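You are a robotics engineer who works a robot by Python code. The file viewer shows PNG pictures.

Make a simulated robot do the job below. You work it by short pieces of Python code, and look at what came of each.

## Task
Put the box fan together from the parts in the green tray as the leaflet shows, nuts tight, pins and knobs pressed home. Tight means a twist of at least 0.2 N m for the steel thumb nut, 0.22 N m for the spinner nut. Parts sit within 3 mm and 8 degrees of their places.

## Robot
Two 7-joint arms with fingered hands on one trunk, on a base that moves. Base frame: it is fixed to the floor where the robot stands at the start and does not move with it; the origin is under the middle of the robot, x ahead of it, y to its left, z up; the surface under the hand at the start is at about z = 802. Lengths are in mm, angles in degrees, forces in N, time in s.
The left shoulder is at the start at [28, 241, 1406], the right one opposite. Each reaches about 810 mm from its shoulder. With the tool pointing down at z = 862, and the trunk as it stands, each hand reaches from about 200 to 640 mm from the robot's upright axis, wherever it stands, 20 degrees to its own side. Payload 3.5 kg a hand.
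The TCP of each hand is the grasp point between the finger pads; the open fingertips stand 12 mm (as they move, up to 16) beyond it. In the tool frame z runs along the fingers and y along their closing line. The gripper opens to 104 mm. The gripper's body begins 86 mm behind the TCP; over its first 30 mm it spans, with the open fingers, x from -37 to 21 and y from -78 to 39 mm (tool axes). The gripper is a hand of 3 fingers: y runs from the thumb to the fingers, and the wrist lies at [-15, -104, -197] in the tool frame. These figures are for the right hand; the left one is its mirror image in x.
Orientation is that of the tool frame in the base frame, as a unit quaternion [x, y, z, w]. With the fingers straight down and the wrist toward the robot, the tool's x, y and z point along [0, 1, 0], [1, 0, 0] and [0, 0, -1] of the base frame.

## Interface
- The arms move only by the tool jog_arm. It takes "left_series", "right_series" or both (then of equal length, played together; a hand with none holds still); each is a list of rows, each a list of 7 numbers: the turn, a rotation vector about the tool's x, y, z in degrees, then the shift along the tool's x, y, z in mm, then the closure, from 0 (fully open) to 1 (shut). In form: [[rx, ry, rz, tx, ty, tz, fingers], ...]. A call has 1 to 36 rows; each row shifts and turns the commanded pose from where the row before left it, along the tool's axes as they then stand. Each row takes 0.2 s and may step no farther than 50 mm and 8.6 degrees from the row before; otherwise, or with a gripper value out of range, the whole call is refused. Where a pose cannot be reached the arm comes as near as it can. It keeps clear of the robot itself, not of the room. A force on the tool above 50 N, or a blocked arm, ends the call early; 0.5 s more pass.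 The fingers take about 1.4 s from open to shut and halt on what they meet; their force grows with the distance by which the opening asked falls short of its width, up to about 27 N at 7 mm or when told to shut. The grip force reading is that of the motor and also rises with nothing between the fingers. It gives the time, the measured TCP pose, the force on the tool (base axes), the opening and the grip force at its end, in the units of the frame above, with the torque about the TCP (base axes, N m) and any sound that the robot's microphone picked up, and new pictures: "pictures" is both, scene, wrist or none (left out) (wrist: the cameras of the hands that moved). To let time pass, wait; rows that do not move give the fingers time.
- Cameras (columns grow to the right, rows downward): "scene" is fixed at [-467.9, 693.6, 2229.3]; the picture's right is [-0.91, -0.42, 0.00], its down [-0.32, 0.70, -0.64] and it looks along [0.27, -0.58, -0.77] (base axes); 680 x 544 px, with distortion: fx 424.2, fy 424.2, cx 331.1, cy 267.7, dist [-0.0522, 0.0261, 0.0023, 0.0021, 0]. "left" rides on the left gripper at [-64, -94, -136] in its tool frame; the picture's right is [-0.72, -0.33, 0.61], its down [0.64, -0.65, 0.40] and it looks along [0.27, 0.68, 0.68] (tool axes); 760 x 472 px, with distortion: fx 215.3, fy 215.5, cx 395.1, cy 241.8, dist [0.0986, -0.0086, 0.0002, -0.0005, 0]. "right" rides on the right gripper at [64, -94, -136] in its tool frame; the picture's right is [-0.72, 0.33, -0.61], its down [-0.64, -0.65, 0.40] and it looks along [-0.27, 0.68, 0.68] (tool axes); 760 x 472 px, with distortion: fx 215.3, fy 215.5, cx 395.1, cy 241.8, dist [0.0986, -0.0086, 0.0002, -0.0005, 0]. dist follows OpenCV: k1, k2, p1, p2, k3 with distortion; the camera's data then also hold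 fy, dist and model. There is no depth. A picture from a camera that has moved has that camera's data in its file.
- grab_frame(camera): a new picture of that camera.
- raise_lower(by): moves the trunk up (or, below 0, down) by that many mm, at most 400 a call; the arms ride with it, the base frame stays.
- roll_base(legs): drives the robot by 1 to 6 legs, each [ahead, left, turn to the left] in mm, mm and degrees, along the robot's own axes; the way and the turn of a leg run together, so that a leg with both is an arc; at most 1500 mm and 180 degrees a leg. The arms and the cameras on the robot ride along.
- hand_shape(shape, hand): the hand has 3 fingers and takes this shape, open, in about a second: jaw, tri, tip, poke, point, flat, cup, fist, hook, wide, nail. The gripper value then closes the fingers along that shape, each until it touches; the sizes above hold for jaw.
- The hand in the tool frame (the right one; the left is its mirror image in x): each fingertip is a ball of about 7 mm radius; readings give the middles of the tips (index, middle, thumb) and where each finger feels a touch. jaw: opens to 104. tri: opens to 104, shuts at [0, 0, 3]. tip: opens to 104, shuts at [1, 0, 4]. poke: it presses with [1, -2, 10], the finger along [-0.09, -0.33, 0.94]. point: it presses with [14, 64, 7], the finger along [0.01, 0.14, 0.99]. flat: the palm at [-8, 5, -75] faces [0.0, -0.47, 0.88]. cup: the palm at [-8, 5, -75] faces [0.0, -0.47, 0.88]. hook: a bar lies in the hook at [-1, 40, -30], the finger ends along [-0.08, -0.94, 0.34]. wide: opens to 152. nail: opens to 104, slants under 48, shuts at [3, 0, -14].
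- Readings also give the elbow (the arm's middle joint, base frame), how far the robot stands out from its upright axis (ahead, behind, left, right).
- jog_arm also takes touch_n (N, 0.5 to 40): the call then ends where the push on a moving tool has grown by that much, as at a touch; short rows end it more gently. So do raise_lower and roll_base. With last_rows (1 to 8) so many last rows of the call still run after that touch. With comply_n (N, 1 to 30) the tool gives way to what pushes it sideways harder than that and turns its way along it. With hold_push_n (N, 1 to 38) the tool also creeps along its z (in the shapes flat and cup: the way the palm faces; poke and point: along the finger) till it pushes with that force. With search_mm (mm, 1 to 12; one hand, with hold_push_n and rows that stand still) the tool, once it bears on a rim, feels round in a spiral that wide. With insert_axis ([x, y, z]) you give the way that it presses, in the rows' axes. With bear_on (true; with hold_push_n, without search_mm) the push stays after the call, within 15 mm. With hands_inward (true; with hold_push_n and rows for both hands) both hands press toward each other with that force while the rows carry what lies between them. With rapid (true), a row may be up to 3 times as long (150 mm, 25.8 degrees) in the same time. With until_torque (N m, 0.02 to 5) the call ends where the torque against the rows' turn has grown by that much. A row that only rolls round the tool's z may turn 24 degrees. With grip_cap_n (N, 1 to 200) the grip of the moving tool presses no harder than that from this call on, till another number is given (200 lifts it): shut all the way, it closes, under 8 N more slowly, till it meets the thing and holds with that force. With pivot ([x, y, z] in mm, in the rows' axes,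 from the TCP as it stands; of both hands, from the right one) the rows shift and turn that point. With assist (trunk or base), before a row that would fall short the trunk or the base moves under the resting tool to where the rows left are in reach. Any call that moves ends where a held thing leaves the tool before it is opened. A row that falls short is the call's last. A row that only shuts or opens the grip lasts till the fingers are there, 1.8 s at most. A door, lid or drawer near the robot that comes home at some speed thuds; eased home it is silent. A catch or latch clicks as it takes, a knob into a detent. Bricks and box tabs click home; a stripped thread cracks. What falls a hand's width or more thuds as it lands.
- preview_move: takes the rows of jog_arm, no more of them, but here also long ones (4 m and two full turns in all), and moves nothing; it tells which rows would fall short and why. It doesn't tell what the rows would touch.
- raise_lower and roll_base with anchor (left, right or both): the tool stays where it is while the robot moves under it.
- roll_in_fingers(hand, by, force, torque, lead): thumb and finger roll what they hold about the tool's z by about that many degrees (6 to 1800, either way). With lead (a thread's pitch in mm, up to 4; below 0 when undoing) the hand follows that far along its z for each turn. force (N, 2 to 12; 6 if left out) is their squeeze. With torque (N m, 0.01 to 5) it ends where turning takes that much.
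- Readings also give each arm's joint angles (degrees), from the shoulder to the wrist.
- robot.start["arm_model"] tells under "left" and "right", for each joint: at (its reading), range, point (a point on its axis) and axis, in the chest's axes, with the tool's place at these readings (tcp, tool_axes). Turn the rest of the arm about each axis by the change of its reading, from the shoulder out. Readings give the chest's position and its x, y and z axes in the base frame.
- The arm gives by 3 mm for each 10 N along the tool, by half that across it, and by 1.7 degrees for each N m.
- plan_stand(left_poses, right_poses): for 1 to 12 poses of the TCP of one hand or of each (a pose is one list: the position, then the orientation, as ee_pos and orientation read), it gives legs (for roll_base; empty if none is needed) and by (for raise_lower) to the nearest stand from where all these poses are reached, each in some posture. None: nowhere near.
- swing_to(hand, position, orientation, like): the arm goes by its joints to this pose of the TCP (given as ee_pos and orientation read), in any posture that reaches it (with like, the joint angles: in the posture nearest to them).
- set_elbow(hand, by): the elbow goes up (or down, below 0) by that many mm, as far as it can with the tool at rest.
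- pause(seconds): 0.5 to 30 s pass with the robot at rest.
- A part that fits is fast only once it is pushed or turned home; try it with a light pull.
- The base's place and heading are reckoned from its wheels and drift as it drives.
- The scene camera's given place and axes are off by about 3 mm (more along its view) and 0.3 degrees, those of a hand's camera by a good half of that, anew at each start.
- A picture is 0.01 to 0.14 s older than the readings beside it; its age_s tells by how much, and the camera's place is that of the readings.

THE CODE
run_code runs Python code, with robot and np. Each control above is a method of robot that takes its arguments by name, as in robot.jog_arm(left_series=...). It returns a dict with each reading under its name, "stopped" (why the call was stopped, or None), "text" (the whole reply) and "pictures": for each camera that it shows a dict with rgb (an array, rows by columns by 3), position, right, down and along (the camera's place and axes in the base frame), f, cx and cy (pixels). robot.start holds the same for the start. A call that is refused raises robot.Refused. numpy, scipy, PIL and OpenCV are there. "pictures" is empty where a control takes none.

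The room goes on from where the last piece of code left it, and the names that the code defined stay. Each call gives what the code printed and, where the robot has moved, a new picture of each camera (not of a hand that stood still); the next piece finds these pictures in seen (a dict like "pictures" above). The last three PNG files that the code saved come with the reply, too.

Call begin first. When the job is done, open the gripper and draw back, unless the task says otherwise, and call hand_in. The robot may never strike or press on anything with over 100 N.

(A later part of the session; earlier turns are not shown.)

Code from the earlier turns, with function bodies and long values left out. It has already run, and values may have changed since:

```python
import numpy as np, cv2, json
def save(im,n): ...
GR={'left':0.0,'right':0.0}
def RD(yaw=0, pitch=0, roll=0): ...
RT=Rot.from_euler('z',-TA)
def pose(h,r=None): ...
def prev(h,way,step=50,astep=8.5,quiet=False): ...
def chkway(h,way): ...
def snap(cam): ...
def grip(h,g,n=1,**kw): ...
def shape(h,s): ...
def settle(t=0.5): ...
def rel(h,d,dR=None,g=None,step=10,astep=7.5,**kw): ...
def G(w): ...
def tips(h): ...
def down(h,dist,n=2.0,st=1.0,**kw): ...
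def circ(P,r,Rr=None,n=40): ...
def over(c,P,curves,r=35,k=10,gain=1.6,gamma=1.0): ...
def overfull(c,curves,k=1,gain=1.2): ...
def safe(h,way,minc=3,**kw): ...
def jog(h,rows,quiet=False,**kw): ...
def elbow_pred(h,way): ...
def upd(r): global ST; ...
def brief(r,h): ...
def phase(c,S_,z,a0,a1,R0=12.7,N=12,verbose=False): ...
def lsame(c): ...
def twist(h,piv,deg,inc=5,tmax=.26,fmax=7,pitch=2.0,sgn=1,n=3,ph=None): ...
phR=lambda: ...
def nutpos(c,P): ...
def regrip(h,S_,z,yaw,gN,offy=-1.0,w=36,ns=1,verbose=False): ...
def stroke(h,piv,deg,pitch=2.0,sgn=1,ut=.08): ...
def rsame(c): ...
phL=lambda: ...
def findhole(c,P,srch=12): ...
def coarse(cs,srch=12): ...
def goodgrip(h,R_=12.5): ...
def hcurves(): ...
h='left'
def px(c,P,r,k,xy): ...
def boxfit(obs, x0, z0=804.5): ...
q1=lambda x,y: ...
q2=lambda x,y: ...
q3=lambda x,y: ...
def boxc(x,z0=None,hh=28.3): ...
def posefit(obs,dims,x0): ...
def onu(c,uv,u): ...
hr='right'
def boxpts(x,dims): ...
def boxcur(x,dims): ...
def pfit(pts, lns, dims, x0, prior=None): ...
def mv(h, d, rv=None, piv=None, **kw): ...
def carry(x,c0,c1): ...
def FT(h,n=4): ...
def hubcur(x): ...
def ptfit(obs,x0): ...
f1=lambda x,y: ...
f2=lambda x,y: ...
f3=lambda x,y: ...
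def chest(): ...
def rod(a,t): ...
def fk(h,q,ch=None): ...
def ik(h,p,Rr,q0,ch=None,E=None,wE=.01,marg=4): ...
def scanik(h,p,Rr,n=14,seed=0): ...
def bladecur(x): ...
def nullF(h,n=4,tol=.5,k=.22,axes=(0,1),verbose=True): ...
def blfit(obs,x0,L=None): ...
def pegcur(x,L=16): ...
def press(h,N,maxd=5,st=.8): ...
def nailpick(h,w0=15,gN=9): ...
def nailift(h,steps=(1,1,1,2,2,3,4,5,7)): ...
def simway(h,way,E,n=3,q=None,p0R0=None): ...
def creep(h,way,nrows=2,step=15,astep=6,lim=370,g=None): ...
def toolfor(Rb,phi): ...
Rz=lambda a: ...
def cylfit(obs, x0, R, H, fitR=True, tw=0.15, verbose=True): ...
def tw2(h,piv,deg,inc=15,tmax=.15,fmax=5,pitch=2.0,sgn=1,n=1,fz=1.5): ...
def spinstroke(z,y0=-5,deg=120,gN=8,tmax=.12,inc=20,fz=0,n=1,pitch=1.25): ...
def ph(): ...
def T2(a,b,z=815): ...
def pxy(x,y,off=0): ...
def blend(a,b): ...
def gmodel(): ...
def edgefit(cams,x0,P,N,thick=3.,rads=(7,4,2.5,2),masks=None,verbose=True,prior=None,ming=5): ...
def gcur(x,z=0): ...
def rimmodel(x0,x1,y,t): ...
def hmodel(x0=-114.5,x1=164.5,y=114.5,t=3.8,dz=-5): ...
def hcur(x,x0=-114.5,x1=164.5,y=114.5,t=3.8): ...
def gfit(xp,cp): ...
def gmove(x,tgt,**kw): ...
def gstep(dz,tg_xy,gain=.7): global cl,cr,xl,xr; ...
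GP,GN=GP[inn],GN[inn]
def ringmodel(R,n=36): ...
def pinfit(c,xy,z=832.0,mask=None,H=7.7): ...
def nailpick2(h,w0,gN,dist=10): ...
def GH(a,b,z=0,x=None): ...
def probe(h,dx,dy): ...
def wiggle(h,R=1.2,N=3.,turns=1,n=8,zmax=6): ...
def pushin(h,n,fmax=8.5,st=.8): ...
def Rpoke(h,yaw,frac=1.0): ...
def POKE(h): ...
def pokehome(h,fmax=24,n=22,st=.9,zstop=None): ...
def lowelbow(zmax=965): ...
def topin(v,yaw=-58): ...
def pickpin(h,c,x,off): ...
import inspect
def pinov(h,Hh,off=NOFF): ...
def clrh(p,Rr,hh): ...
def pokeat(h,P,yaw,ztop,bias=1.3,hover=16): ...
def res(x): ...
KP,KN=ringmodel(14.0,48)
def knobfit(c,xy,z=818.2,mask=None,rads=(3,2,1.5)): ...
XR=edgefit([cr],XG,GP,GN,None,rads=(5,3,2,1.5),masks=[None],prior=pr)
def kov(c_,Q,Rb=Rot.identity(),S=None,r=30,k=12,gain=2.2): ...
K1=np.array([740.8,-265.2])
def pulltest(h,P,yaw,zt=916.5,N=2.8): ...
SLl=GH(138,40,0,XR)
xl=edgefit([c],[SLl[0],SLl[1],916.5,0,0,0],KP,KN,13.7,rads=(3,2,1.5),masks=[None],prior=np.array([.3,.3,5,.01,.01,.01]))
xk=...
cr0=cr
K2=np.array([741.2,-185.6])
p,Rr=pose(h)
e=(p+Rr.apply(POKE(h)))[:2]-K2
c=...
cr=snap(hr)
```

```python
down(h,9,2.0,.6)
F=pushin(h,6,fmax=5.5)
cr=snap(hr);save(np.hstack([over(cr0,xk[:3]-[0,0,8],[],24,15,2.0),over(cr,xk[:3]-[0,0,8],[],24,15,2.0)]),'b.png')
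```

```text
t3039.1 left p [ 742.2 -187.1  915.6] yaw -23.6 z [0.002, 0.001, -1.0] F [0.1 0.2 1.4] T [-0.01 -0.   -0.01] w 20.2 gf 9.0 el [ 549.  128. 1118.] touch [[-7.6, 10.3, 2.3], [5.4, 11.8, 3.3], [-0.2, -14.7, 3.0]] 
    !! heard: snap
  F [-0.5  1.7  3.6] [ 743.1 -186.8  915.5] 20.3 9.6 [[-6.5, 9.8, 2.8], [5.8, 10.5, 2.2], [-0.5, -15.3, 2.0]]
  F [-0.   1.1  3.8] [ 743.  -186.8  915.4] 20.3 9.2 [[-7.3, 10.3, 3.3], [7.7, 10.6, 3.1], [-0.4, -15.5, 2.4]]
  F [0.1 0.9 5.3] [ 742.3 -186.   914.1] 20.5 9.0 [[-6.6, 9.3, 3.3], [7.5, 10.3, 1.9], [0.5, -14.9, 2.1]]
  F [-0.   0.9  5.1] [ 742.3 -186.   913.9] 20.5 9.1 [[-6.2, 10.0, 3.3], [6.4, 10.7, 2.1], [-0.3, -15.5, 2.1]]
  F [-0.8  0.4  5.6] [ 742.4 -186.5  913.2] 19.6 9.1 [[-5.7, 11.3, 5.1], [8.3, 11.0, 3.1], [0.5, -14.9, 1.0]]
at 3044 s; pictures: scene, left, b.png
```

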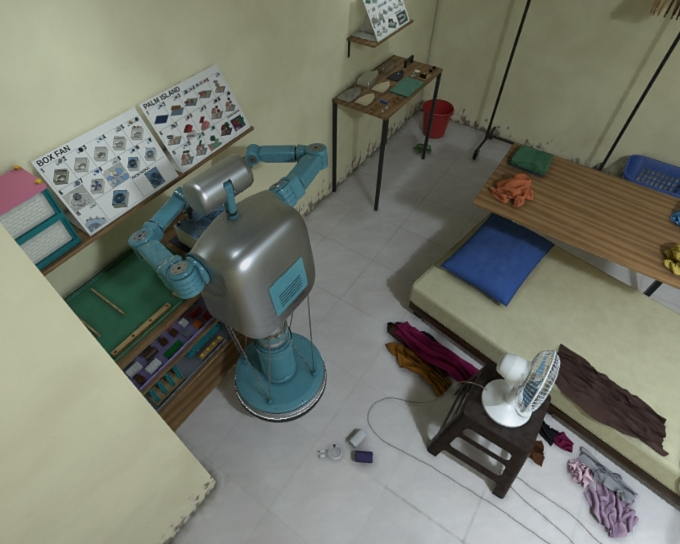

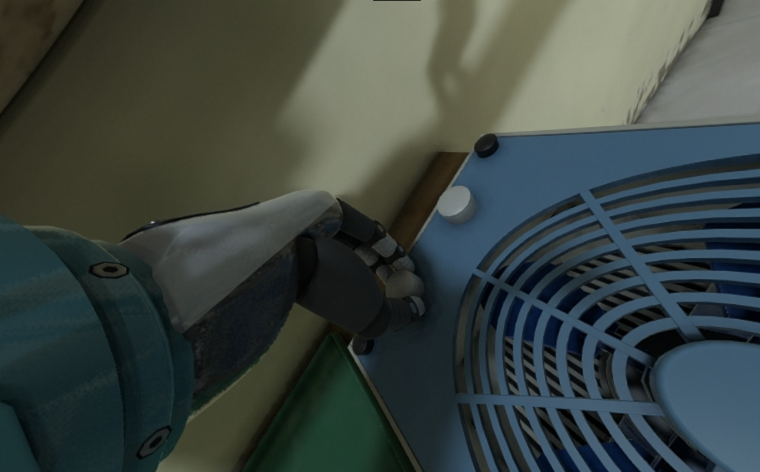

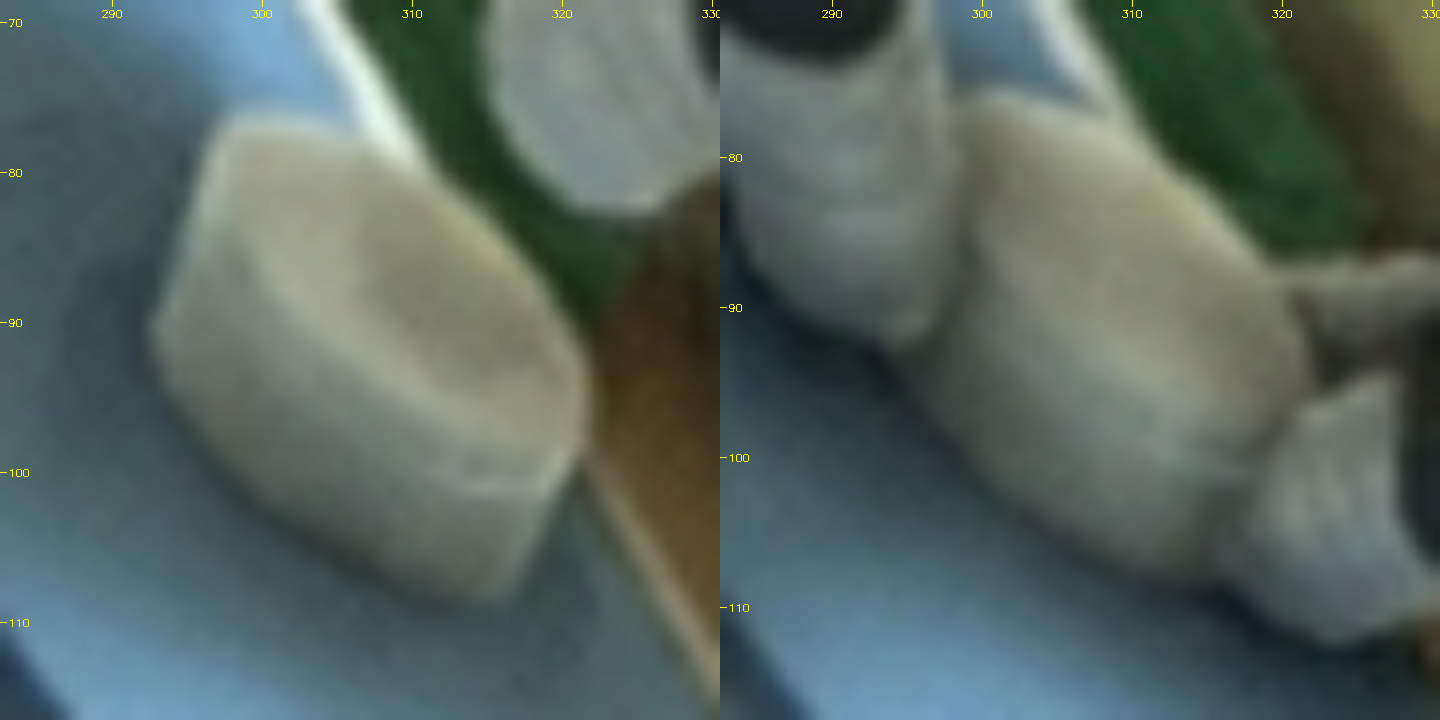

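```python
jog(h,[[0,0,0,0,0,-1.2,GR[h]]]*2,quiet=True);r=settle(.5);brief(r,h)
grip(h,G(42),2)
try: rel(h,[0,0,22],step=6)
except Exception as e:
    print(e);rel(h,[0,0,936-pose(h)[0][2]],step=6)
p,Rr=pose(h)
safe(h,[(p+[-22,10,10],None)],step=8)
settle(.6);c=snap(h)
xl=edgefit([c],[K2[0],K2[1],916.5,0,0,0],KP,KN,13.7,rads=(3,2,1.5),masks=[None],prior=np.array([3,3,.02,.01,.01,.01]));K2=xl[:2].copy()
shape(h,'poke')
c=pokeat(h,K2,-28,916.5,bias=0.5)
down(h,9,2.5,.8);hist=pokehome(h,fmax=8,n=10)
rel(h,[0,0,12],step=3,quiet=True);rel(h,[-4,0,12],step=8)
K1=K1+[.8,-.3]
c=pokeat(h,K1,-32,916.5,bias=0.5)
down(h,9,2.5,.8);hist=pokehome(h,fmax=8,n=10)
rel(h,[0,0,12],step=3,quiet=True);rel(h,[-14,6,18],step=8)
```

```text
t3045.1 left p [ 742.4 -186.3  913.6] yaw -23.8 z [0.002, 0.001, -1.0] F [-0.9 -0.2  3. ] T [-0.   -0.03  0.  ] w 19.7 gf 8.6 el [ 553.  129. 1123.] touch [[-5.8, 10.3, 2.8], [8.6, 12.2, 3.9], [-0.7, -15.1, 0.8]] 
t3047.0 left p [ 742.6 -186.2  912.9] yaw -23.6 z [0.0, 0.0, -1.0] F [-0.3 -0.2  1.9] T [-0.02 -0.03  0.02] w 42.9 gf 0.0 el [ 553.  129. 1123.] touch [[-10.6, 28.9, 12.1], None, [-3.9, -32.0, 12.1]] 
t3048.3 left p [ 741.9 -186.3  936. ] yaw -23.6 z [0.0, 0.0, -1.0] F [0.  0.3 0.7] T [ 0.    0.   -0.01] w 43.1 gf 0.1 el [ 553.  132. 1134.]  
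t3049.5 left p [ 721.4 -175.9  946.2] yaw -23.6 z [0.003, -0.0, -1.0] F [-0.2  0.8  1. ] T [ 0.02  0.01 -0.01] w 43.1 gf 0.1 el [ 556.  150. 1134.]  
fit [ 742.27 -184.65  916.5 ] rot [-0. -0. -0.] n [48] med 0.16
t3053.6 left p [ 741.2 -183.3  942.8] yaw -27.4 z [0.25, -0.237, -0.939] F [ 0.2  0.3 -0.2] T [0.02 0.   0.  ] w 0.0 gf 0.0 el [ 548.  193. 1100.]  
[  1.15   0.78 -10.84]
t3054.6 left p [ 743.  -183.7  931.9] yaw -27.4 z [0.249, -0.235, -0.939] F [ 0.9  0.6 -0.2] T [ 0.01 -0.06 -0.02] w 0.0 gf 0.0 el [ 547.  193. 1092.]  
  tips [[-1.9, 0.6, 2.8], [9.2, -3.9, -47.4], [-5.5, -3.4, -40.7]]
t3057.6 left p [ 742.2 -182.3  927.6] yaw -27.4 z [0.249, -0.235, -0.939] F [0.7 0.  0.9] T [0.01 0.01 0.02] w 0.0 gf 0.0 el [ 546.  192. 1090.] touch [[-2.8, 3.1, 10.9], None, None] STOP:stopped in row 9 (left hand): the force on the tool changed by as much as was asked; the commanded pose now li
  F [-0.1  0.3  2.3] tcp [ 742.1 -182.4  927.6] tip [ 742.6 -185.   925.3] [[-1.8, 3.1, 10.4], None, None]
  F [ 1.4 -0.7  4.2] tcp [ 742.5 -182.7  927.6] tip [ 732.4 -182.1  925. ] [[-4.5, -7.1, 6.4], None, None]
  F [0.2 0.1 4.4] tcp [ 742.  -182.   927.5] tip [ 733.1 -181.6  926.1] [[-2.0, -8.1, 7.1], None, None]
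  F [-0.3  1.1  6.1] tcp [ 742.2 -182.6  927.2] tip [ 732.5 -182.3  925.6] [[-3.5, -8.3, 6.8], None, None]
  F [-0.2  0.8  8. ] tcp [ 741.8 -182.5  927.5] tip [ 732.  -181.5  925.9] [[-2.3, -7.4, 7.7], None, None]
t3065.0 left p [ 738.5 -183.   947.2] yaw -27.5 z [0.25, -0.237, -0.939] F [-0.6 -0.3 -0.1] T [0.01 0.   0.  ] w 0.0 gf 0.1 el [ 546.  196. 1096.]  
t3067.9 left p [ 743.2 -264.2  941.5] yaw -30.5 z [0.231, -0.245, -0.942] F [-0.2 -0.3  0.2] T [ 0.01 -0.03  0.02] w 0.0 gf 0.0 el [ 542.  118. 1100.]  
[-1.31  0.76 -9.52]
t3068.8 left p [ 741.7 -263.   932.2] yaw -30.5 z [0.231, -0.245, -0.942] F [-0.2 -0.3 -0.3] T [ 0.01 -0.01  0.02] w 0.0 gf 0.1 el [ 543.  118. 1097.]  
  tips [[-1.9, 1.1, 2.9], [9.2, -3.9, -47.4], [-5.5, -3.4, -40.7]]
t3072.2 left p [ 741.8 -261.7  927.8] yaw -31.1 z [0.231, -0.248, -0.941] F [1.1 0.6 0.1] T [ 0.02 -0.03  0.  ] w 0.0 gf 0.0 el [ 540.  121. 1092.] touch [[-1.5, -1.2, 8.5], None, None] STOP:stopped in row 11 (left hand): the force on the tool changed by as much as was asked; the commanded pose now l
  F [ 0.5 -0.2  2.5] tcp [ 741.8 -261.8  927.8] tip [ 742.4 -264.6  925.6] [[-2.1, 2.3, 10.0], None, None]
  F [0.5 0.6 3.9] tcp [ 741.7 -261.8  927.7] tip [ 742.3 -264.7  925.5] [[-2.5, 2.9, 10.6], None, None]
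  F [1.2 0.3 5.6] tcp [ 741.9 -261.9  927.8] tip [ 742.5 -264.7  925.6] [[-2.0, 3.1, 10.6], None, None]
  F [ 1.6 -0.4  6.9] tcp [ 743.  -263.2  926.8] tip [ 740.5 -265.3  924.8] [[-1.8, -0.2, 10.1], None, None]
  F [0.3 0.7 7.3] tcp [ 740.9 -262.   926.2] tip [ 736.5 -262.6  923.1] [[-2.3, 1.1, 8.4], None, None]
  F [-0.1  0.8  8.4] tcp [ 742.5 -262.7  925.5] tip [ 739.7 -264.7  923.1] [[-2.0, 0.7, 8.0], None, None]
t3080.7 left p [ 727.6 -257.6  952.7] yaw -31.0 z [0.229, -0.249, -0.941] F [-0.8  0.4  0.1] T [-0.03  0.04 -0.01] w 0.0 gf 0.0 el [ 546.  130. 1103.]
at 3081 s; pictures: scene, left
```

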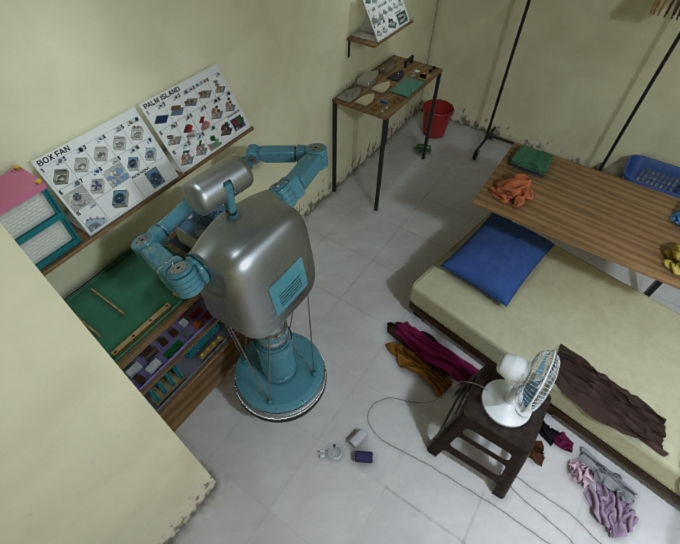

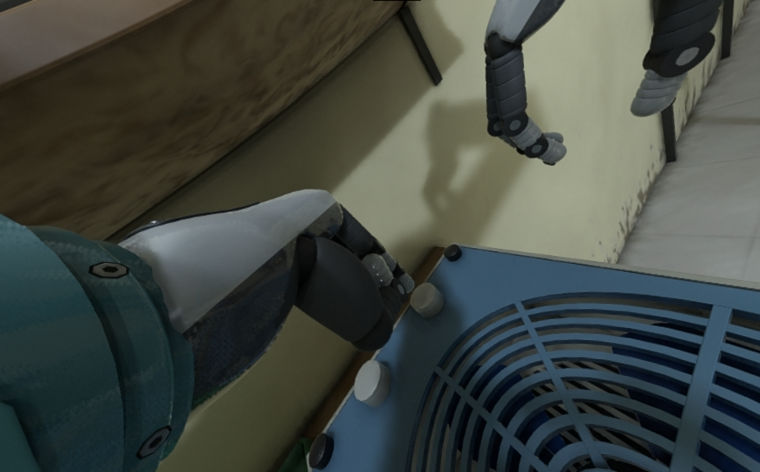

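```python
way=[((690,-200,965),RD(-35)),((620,-90,985),RD(-45))]
print(prev(h,way),chkway(h,way))
creep(h,way,4,20,7,378)
settle(.6);c=snap(h);cr=snap(hr)
XF=edgefit([cr],XR,GP,GN,None,rads=(5,3,2,1.5),masks=[None],prior=np.array([5,5,.5,.1,.1,2]))
save(overfull(c,[],2,1.3),'a.png');save(overfull(cr,gcur(XF),2),'b.png')
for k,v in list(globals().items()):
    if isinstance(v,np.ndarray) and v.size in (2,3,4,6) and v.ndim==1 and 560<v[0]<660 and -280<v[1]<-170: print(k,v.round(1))
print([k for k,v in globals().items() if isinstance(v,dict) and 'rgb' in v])
```

```text
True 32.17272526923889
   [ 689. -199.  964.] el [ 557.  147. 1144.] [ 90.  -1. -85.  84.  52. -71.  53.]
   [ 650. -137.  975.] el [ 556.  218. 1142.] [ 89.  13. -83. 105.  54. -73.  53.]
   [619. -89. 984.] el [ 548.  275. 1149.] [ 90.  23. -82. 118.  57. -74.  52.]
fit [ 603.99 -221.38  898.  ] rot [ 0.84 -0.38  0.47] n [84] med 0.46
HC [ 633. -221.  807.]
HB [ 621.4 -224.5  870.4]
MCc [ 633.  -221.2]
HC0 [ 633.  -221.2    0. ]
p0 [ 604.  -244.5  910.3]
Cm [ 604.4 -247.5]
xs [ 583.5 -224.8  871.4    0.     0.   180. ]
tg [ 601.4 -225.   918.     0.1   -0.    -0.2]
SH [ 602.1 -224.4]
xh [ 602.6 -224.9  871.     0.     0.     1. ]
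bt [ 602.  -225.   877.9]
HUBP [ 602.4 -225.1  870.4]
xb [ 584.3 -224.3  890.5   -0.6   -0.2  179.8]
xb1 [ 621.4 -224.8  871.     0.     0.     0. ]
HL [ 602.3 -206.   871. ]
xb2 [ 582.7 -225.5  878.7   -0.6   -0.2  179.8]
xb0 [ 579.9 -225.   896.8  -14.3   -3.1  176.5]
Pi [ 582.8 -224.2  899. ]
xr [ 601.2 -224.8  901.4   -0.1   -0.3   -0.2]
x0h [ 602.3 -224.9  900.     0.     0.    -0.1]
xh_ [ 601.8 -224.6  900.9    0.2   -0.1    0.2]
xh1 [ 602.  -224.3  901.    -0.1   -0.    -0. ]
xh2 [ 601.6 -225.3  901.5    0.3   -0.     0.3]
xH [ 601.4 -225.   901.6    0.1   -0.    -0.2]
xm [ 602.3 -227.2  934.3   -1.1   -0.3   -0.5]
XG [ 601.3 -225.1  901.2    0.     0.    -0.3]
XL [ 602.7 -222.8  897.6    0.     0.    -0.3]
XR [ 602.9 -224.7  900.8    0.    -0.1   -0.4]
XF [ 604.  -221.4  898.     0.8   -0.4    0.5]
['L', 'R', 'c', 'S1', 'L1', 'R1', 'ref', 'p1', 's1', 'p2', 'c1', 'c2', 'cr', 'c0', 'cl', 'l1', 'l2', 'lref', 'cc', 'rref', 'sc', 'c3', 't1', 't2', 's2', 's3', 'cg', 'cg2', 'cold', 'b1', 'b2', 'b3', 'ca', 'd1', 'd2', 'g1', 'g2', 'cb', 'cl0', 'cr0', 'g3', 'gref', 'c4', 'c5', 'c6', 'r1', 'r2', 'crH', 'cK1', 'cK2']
at 3085 s; pictures: scene, left, a.png, b.png
```

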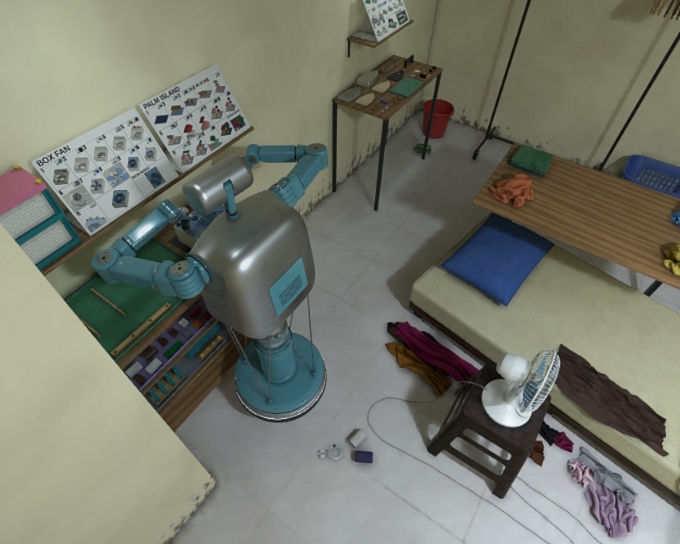

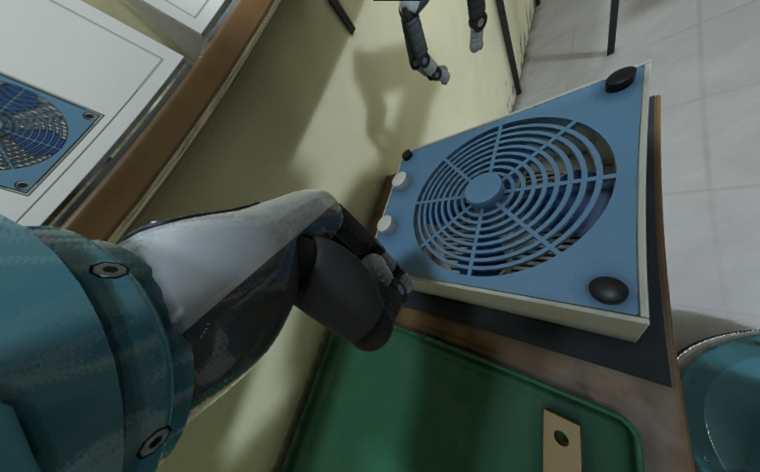

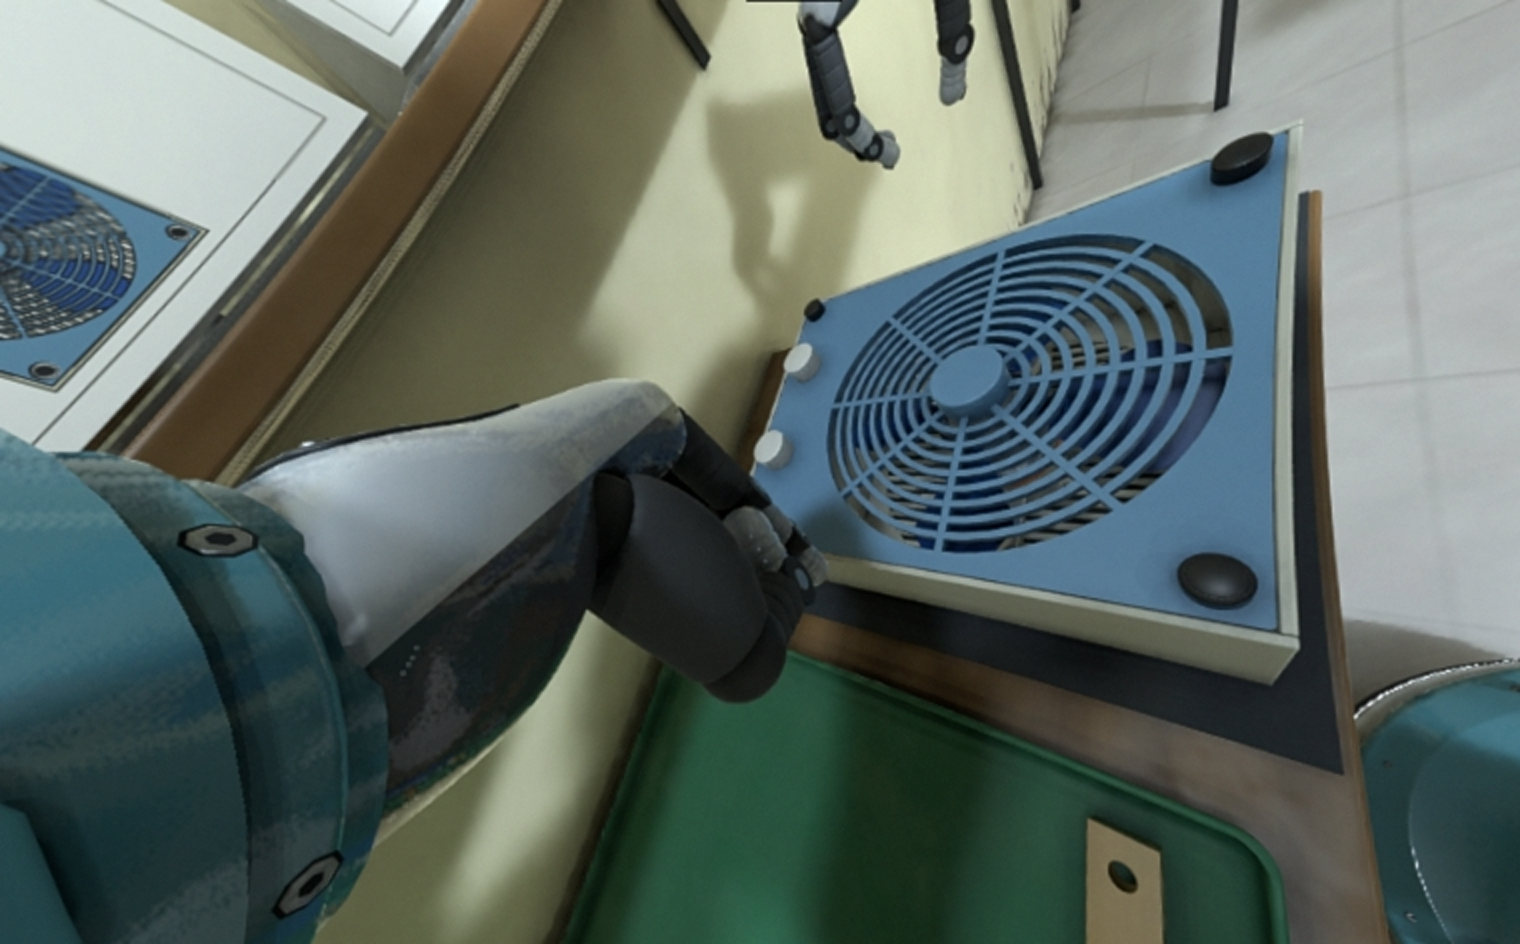

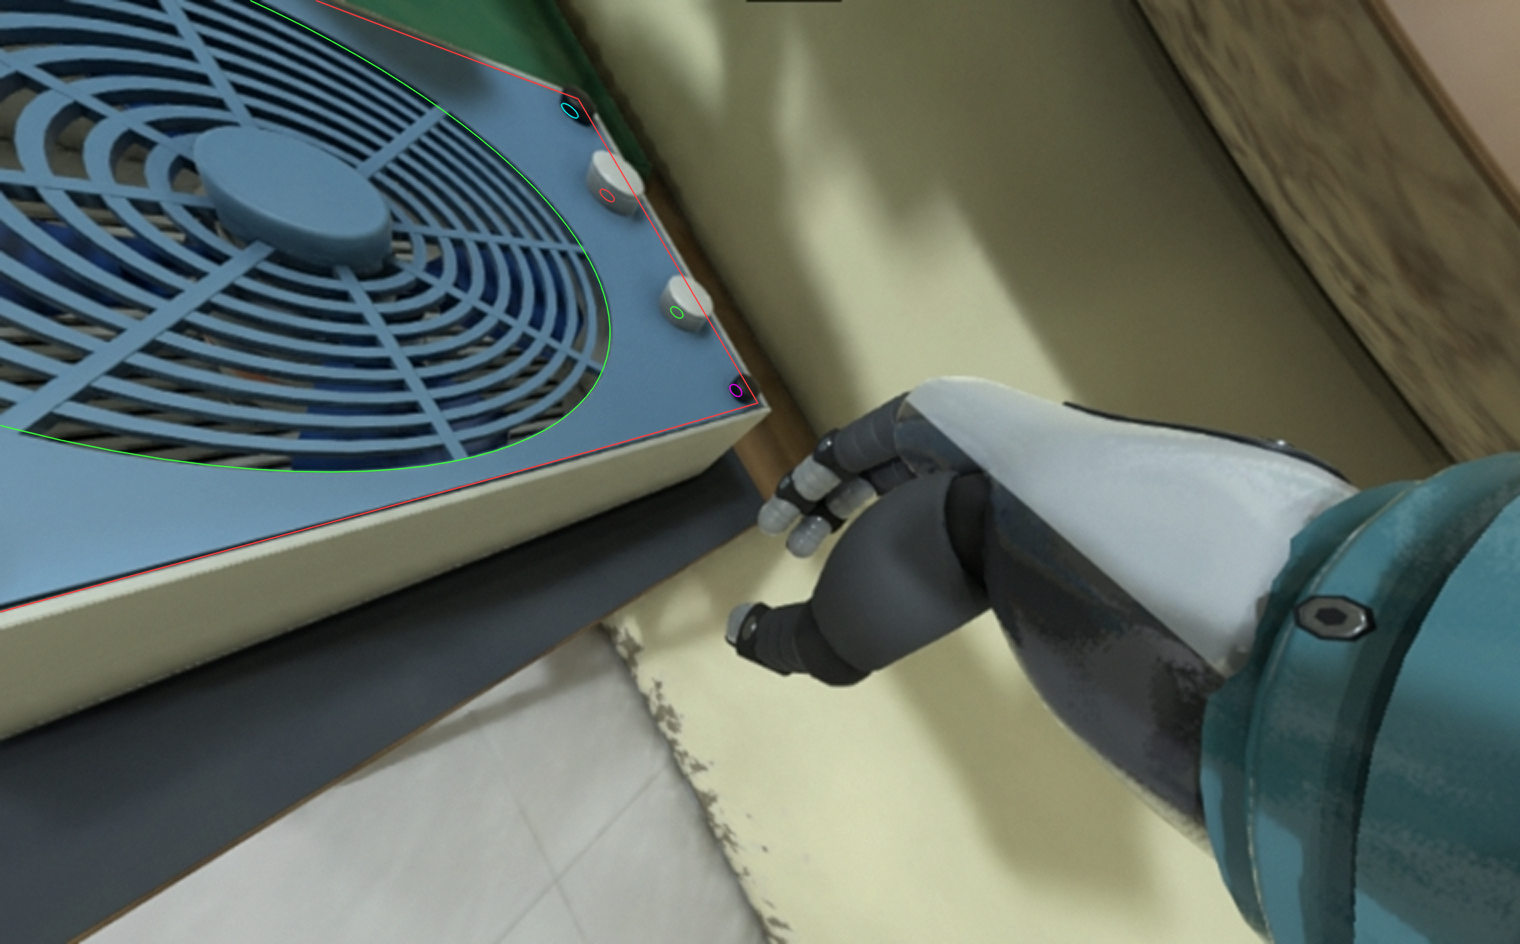

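```python
for yw in (30,45,60):
    Rq=RD(yw)
    way=[((560,-430,965),RD(30)),((425,-400,960),Rq),((425,-243,950),Rq),((425,-243,852),Rq),((480,-243,852),Rq)]
    print(yw,prev(hr,way),elbow_pred(hr,way).round()[-3:].tolist() if False else '')
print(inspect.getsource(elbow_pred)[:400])
```

```text
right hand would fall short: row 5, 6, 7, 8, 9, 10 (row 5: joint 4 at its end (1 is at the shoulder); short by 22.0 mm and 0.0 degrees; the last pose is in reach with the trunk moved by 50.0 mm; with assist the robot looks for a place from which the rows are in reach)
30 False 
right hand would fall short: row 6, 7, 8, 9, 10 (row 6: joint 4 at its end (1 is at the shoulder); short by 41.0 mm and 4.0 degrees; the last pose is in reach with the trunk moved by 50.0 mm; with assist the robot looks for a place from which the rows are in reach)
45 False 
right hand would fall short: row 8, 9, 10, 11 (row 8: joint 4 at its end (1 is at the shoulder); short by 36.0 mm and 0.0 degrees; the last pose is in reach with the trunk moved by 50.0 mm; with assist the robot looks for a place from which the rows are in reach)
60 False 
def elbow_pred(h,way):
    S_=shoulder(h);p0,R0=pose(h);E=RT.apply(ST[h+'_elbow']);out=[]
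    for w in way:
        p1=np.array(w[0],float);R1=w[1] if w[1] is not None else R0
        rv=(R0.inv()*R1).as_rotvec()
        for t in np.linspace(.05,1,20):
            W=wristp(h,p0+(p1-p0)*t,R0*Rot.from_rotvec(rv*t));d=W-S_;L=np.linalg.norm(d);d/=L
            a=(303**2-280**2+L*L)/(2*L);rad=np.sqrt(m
at 3085 s; pictures: scene
```

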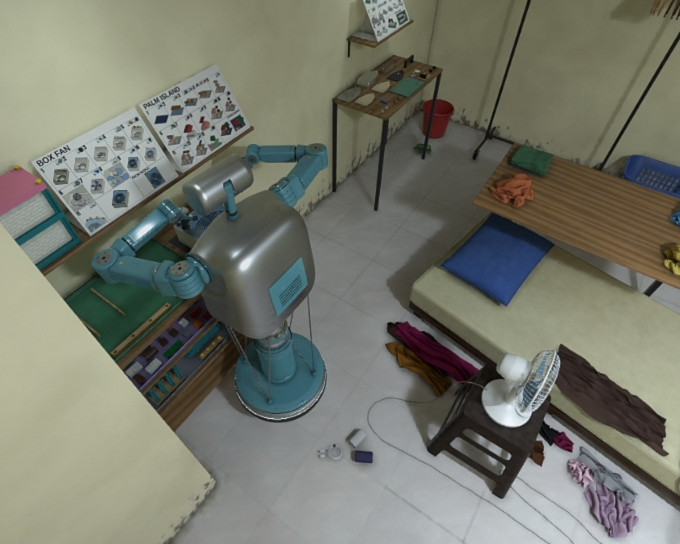

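```python
for yw in (-90,-75,-60):
    Rq=RD(yw)
    way=[((530,-150,975),RD(-75)),((438,-207,960),Rq),((438,-207,850),Rq),((500,-207,850),Rq)]
    print(yw,prev(h,way),elbow_pred(h,way)[:,1].max().round(),elbow_pred(h,way)[-1].round())
```

```text
left hand would fall short: row 6, 7, 8, 9, 10 (row 6: the arm would meet the robot's body; short by 15.0 mm and 2.0 degrees; another posture of the arm reaches the last pose; with assist the robot looks for a place from which the rows are in reach)
-90 False 271.0 [ 561.  152. 1152.]
left hand would fall short: row 6, 7, 8, 9, 10 (row 6: the arm would meet the robot's body; short by 29.0 mm and 0.0 degrees; another posture of the arm reaches the last pose; with assist the robot looks for a place from which the rows are in reach)
-75 False 271.0 [ 560.  145. 1154.]
left hand would fall short: row 6, 7, 8, 9, 10 (row 6: the arm would meet the robot's body; short by 37.0 mm and 5.0 degrees; another posture of the arm reaches the last pose; with assist the robot looks for a place from which the rows are in reach)
-60 False 271.0 [ 558.  129. 1156.]
at 3085 s; pictures: scene
```

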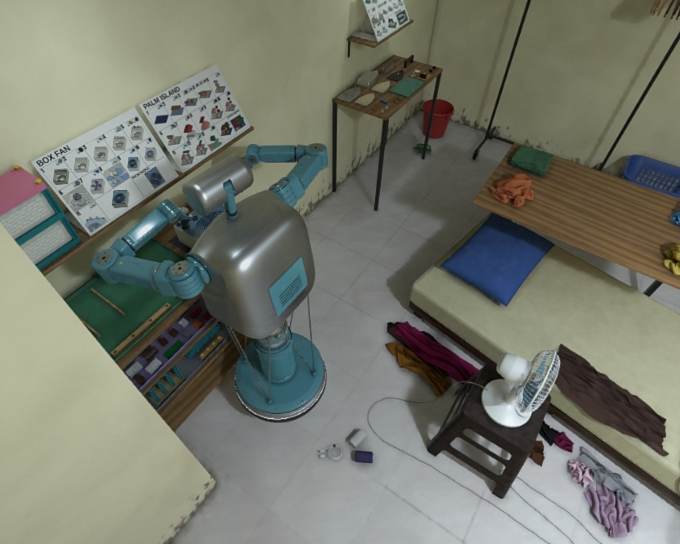

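```python
for yw in (-105,-115,-125):
  for u0 in (438,448):
    Rq=RD(yw)
    way=[((530,-150,975),RD(-80)),((u0,-205,960),Rq),((u0,-205,855),Rq),((500,-205,855),Rq)]
    print(yw,u0,prev(h,way))
```

```text
left hand would fall short: row 9, 10, 11 (row 9: the arm would meet the robot's body; short by 34.0 mm and 0.0 degrees; another posture of the arm reaches the last pose; with assist the robot looks for a place from which the rows are in reach)
-105 438 False
-105 448 True
-115 438 True
-115 448 True
-125 438 True
-125 448 True
at 3085 s; pictures: scene
```

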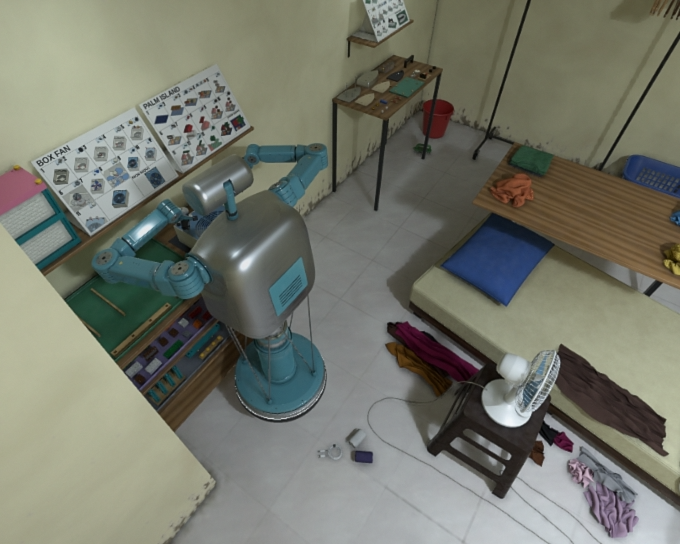

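```python
crA=cr
Rq=RD(-105)
way=[((530,-150,975),RD(-85)),((458,-216,950),Rq)]
assert prev(h,way+[((458,-216,892),Rq),((510,-216,892),Rq)])
creep(h,way[:1],4,20,7,378)
shape(h,'jaw');grip(h,1.0,3,grip_cap_n=10,quiet=True)
creep(h,way[1:],4,16,7,378);tips(h)
p,Rr=pose(h)
rel(h,[458-p[0],-216-p[1],892-p[2]],step=4,touch_n=3)
settle(.5);c=snap(h)
save(overfull(c,gcur(XR),2,1.2),'a.png')
```

```text
[ 561. -129.  978.] el [ 552.  252. 1145.] [ 89.  19. -84. 118.  67. -64.  29.]
   [ 531. -151.  974.] el [ 556.  235. 1138.] [ 89.  15. -84. 116.  73. -61.  17.]
   [ 489. -187.  961.] el [ 559.  191. 1131.] [ 87.   7. -86. 112.  76. -60.   9.]
   [ 456. -216.  950.] el [ 555.  154. 1123.] [ 86.   0. -88. 108.  78. -59.   2.]
  tips [[-5.9, 28.3, 3.5], [11.7, 1.5, 3.7], [-0.5, -3.1, 2.9]]
t3099.6 left p [ 459.1 -213.3  891.2] yaw -105.5 z [0.0, 0.006, -1.0] F [ 0.4 -0.3 -0.1] T [ 0.01  0.03 -0.02] w 0.0 gf 9.5 el [ 548.  157. 1092.]
at 3100 s; pictures: scene, left, a.png
```

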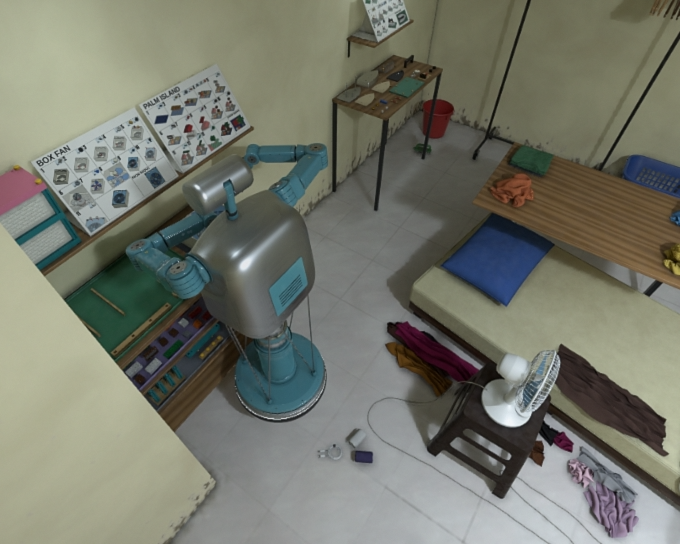

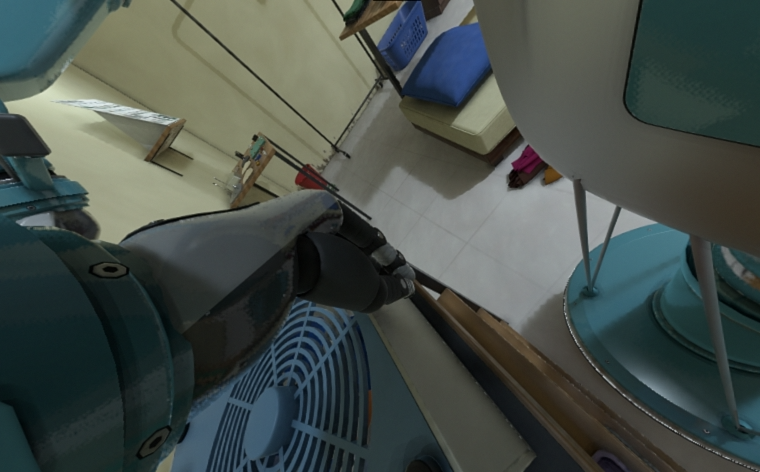

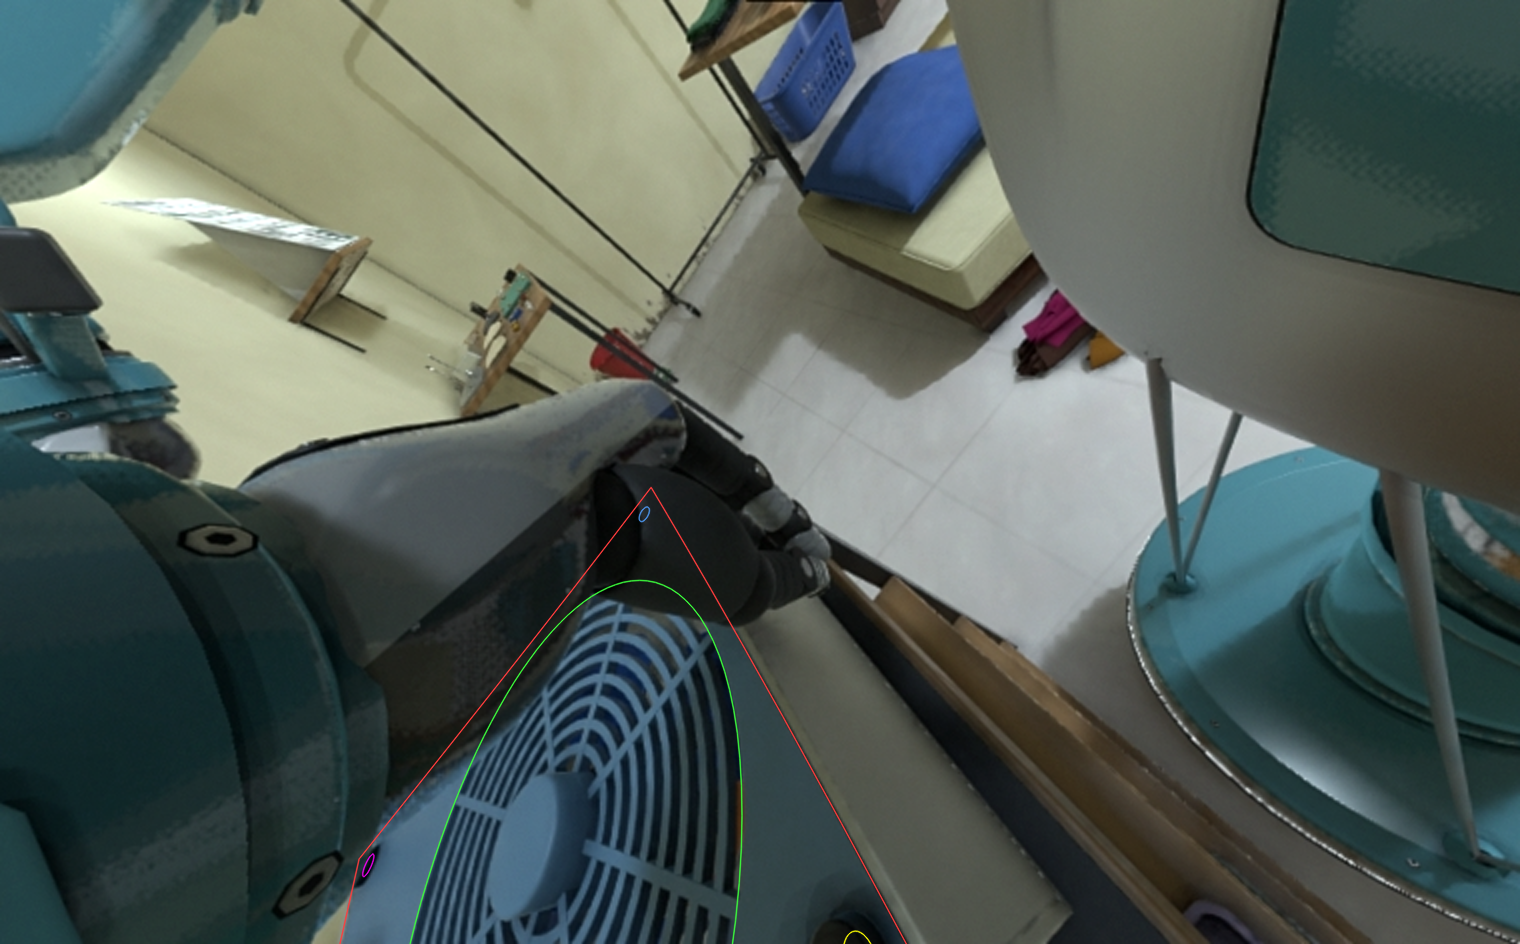

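```python
def fanpose(cr,du,dv=0):
    out=[]
    for v0,K0 in ((-265.5,(741.6,-265.6)),(-185.5,(742.2,-185.6))):
        x=edgefit([cr],[K0[0]+du,K0[1]+dv,917,0,0,0],KP,KN,13.7,rads=(4,3,2,1.5),masks=[None],prior=np.array([5,5,.02,.01,.01,.01]));out.append(x[:3])
    return out
print(fanpose(crA,0))
rel(h,[4,-6.5,0],step=3,quiet=True)
rel(h,[14,0,0],step=1,touch_n=2.5);u0=pose(h)[0][0]
for k in range(6):
    R0=pose(h)[1];dd=R0.inv().apply([1.25,0,0])
    jog(h,[[0,0,0,*map(float,dd),GR[h]]]*2,quiet=True);r=settle(.5);brief(r,h)
    if np.linalg.norm(RT.apply(r[h+'_mean force']))>16: break
cr=snap(hr);du=pose(h)[0][0]-u0
ks=fanpose(cr,du-1.5);print(du)
save(overfull(cr,[circ(k_,14) for k_ in ks],2),'b.png')
```

```text
fit [ 740.34 -264.89  917.  ] rot [ 0. -0.  0.] n [47] med 0.40
fit [ 741.51 -184.01  917.  ] rot [ 0. -0.  0.] n [47] med 0.46
[array([ 740.34, -264.89,  917.  ]), array([ 741.51, -184.01,  917.  ])]
t3103.9 left p [ 472.2 -220.7  891.7] yaw -105.5 z [0.0, 0.004, -1.0] F [-2.1  0.3  1. ] T [-0.02  0.02 -0.03] w 0.0 gf 10.4 el [ 546.  153. 1098.]  STOP:stopped in row 12 (left hand): the force on the tool changed by as much as was asked; the commanded pose now l
t3105.0 left p [ 473.  -221.5  891.7] yaw -105.6 z [-0.002, 0.006, -1.0] F [-4.   0.4 -0.2] T [-0.02  0.03 -0.03] w 0.0 gf 9.4 el [ 546.  153. 1098.] touch [None, [13.1, -0.1, 2.5], None] 
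t3106.1 left p [ 473.3 -221.7  891.7] yaw -105.6 z [-0.002, 0.004, -1.0] F [-7.4  0.6  0.2] T [ 0.01  0.01 -0.05] w 0.0 gf 10.0 el [ 546.  153. 1098.] touch [None, [13.2, -0.3, 3.8], None] 
t3107.4 left p [ 474.6 -221.3  892.2] yaw -105.6 z [-0.006, 0.004, -1.0] F [-11.    1.3  -0.8] T [-0.    0.08 -0.01] w 0.0 gf 10.3 el [ 546.  151. 1097.] touch [None, [15.5, -0.2, 5.4], None] 
t3108.6 left p [ 476.5 -221.1  891.8] yaw -105.9 z [-0.006, 0.006, -1.0] F [-10.9   0.3  -0.4] T [-0.02  0.1  -0.03] w 0.0 gf 9.9 el [ 548.  153. 1097.] touch [None, [14.8, 0.7, 5.0], None] 
t3109.9 left p [ 478.7 -221.7  891.2] yaw -105.7 z [-0.008, 0.004, -1.0] F [-10.8   0.1   0. ] T [ 0.01  0.06 -0.07] w 0.0 gf 10.5 el [ 548.  153. 1097.] touch [None, [14.8, -0.5, 5.0], None] 
t3111.2 left p [ 481.6 -221.3  892.3] yaw -105.7 z [-0.006, 0.006, -1.0] F [-11.2   0.1  -0.6] T [ 0.01  0.06 -0.07] w 0.0 gf 10.1 el [ 548.  153. 1097.] touch [None, [14.8, 0.1, 5.0], None] 
fit [ 748.06 -266.04  917.  ] rot [ 0. -0.  0.] n [47] med 0.29
fit [ 748.87 -185.78  917.  ] rot [ 0. -0.  0.] n [46] med 0.34
9.36676136746388
at 3111 s; pictures: scene, left, b.png
```

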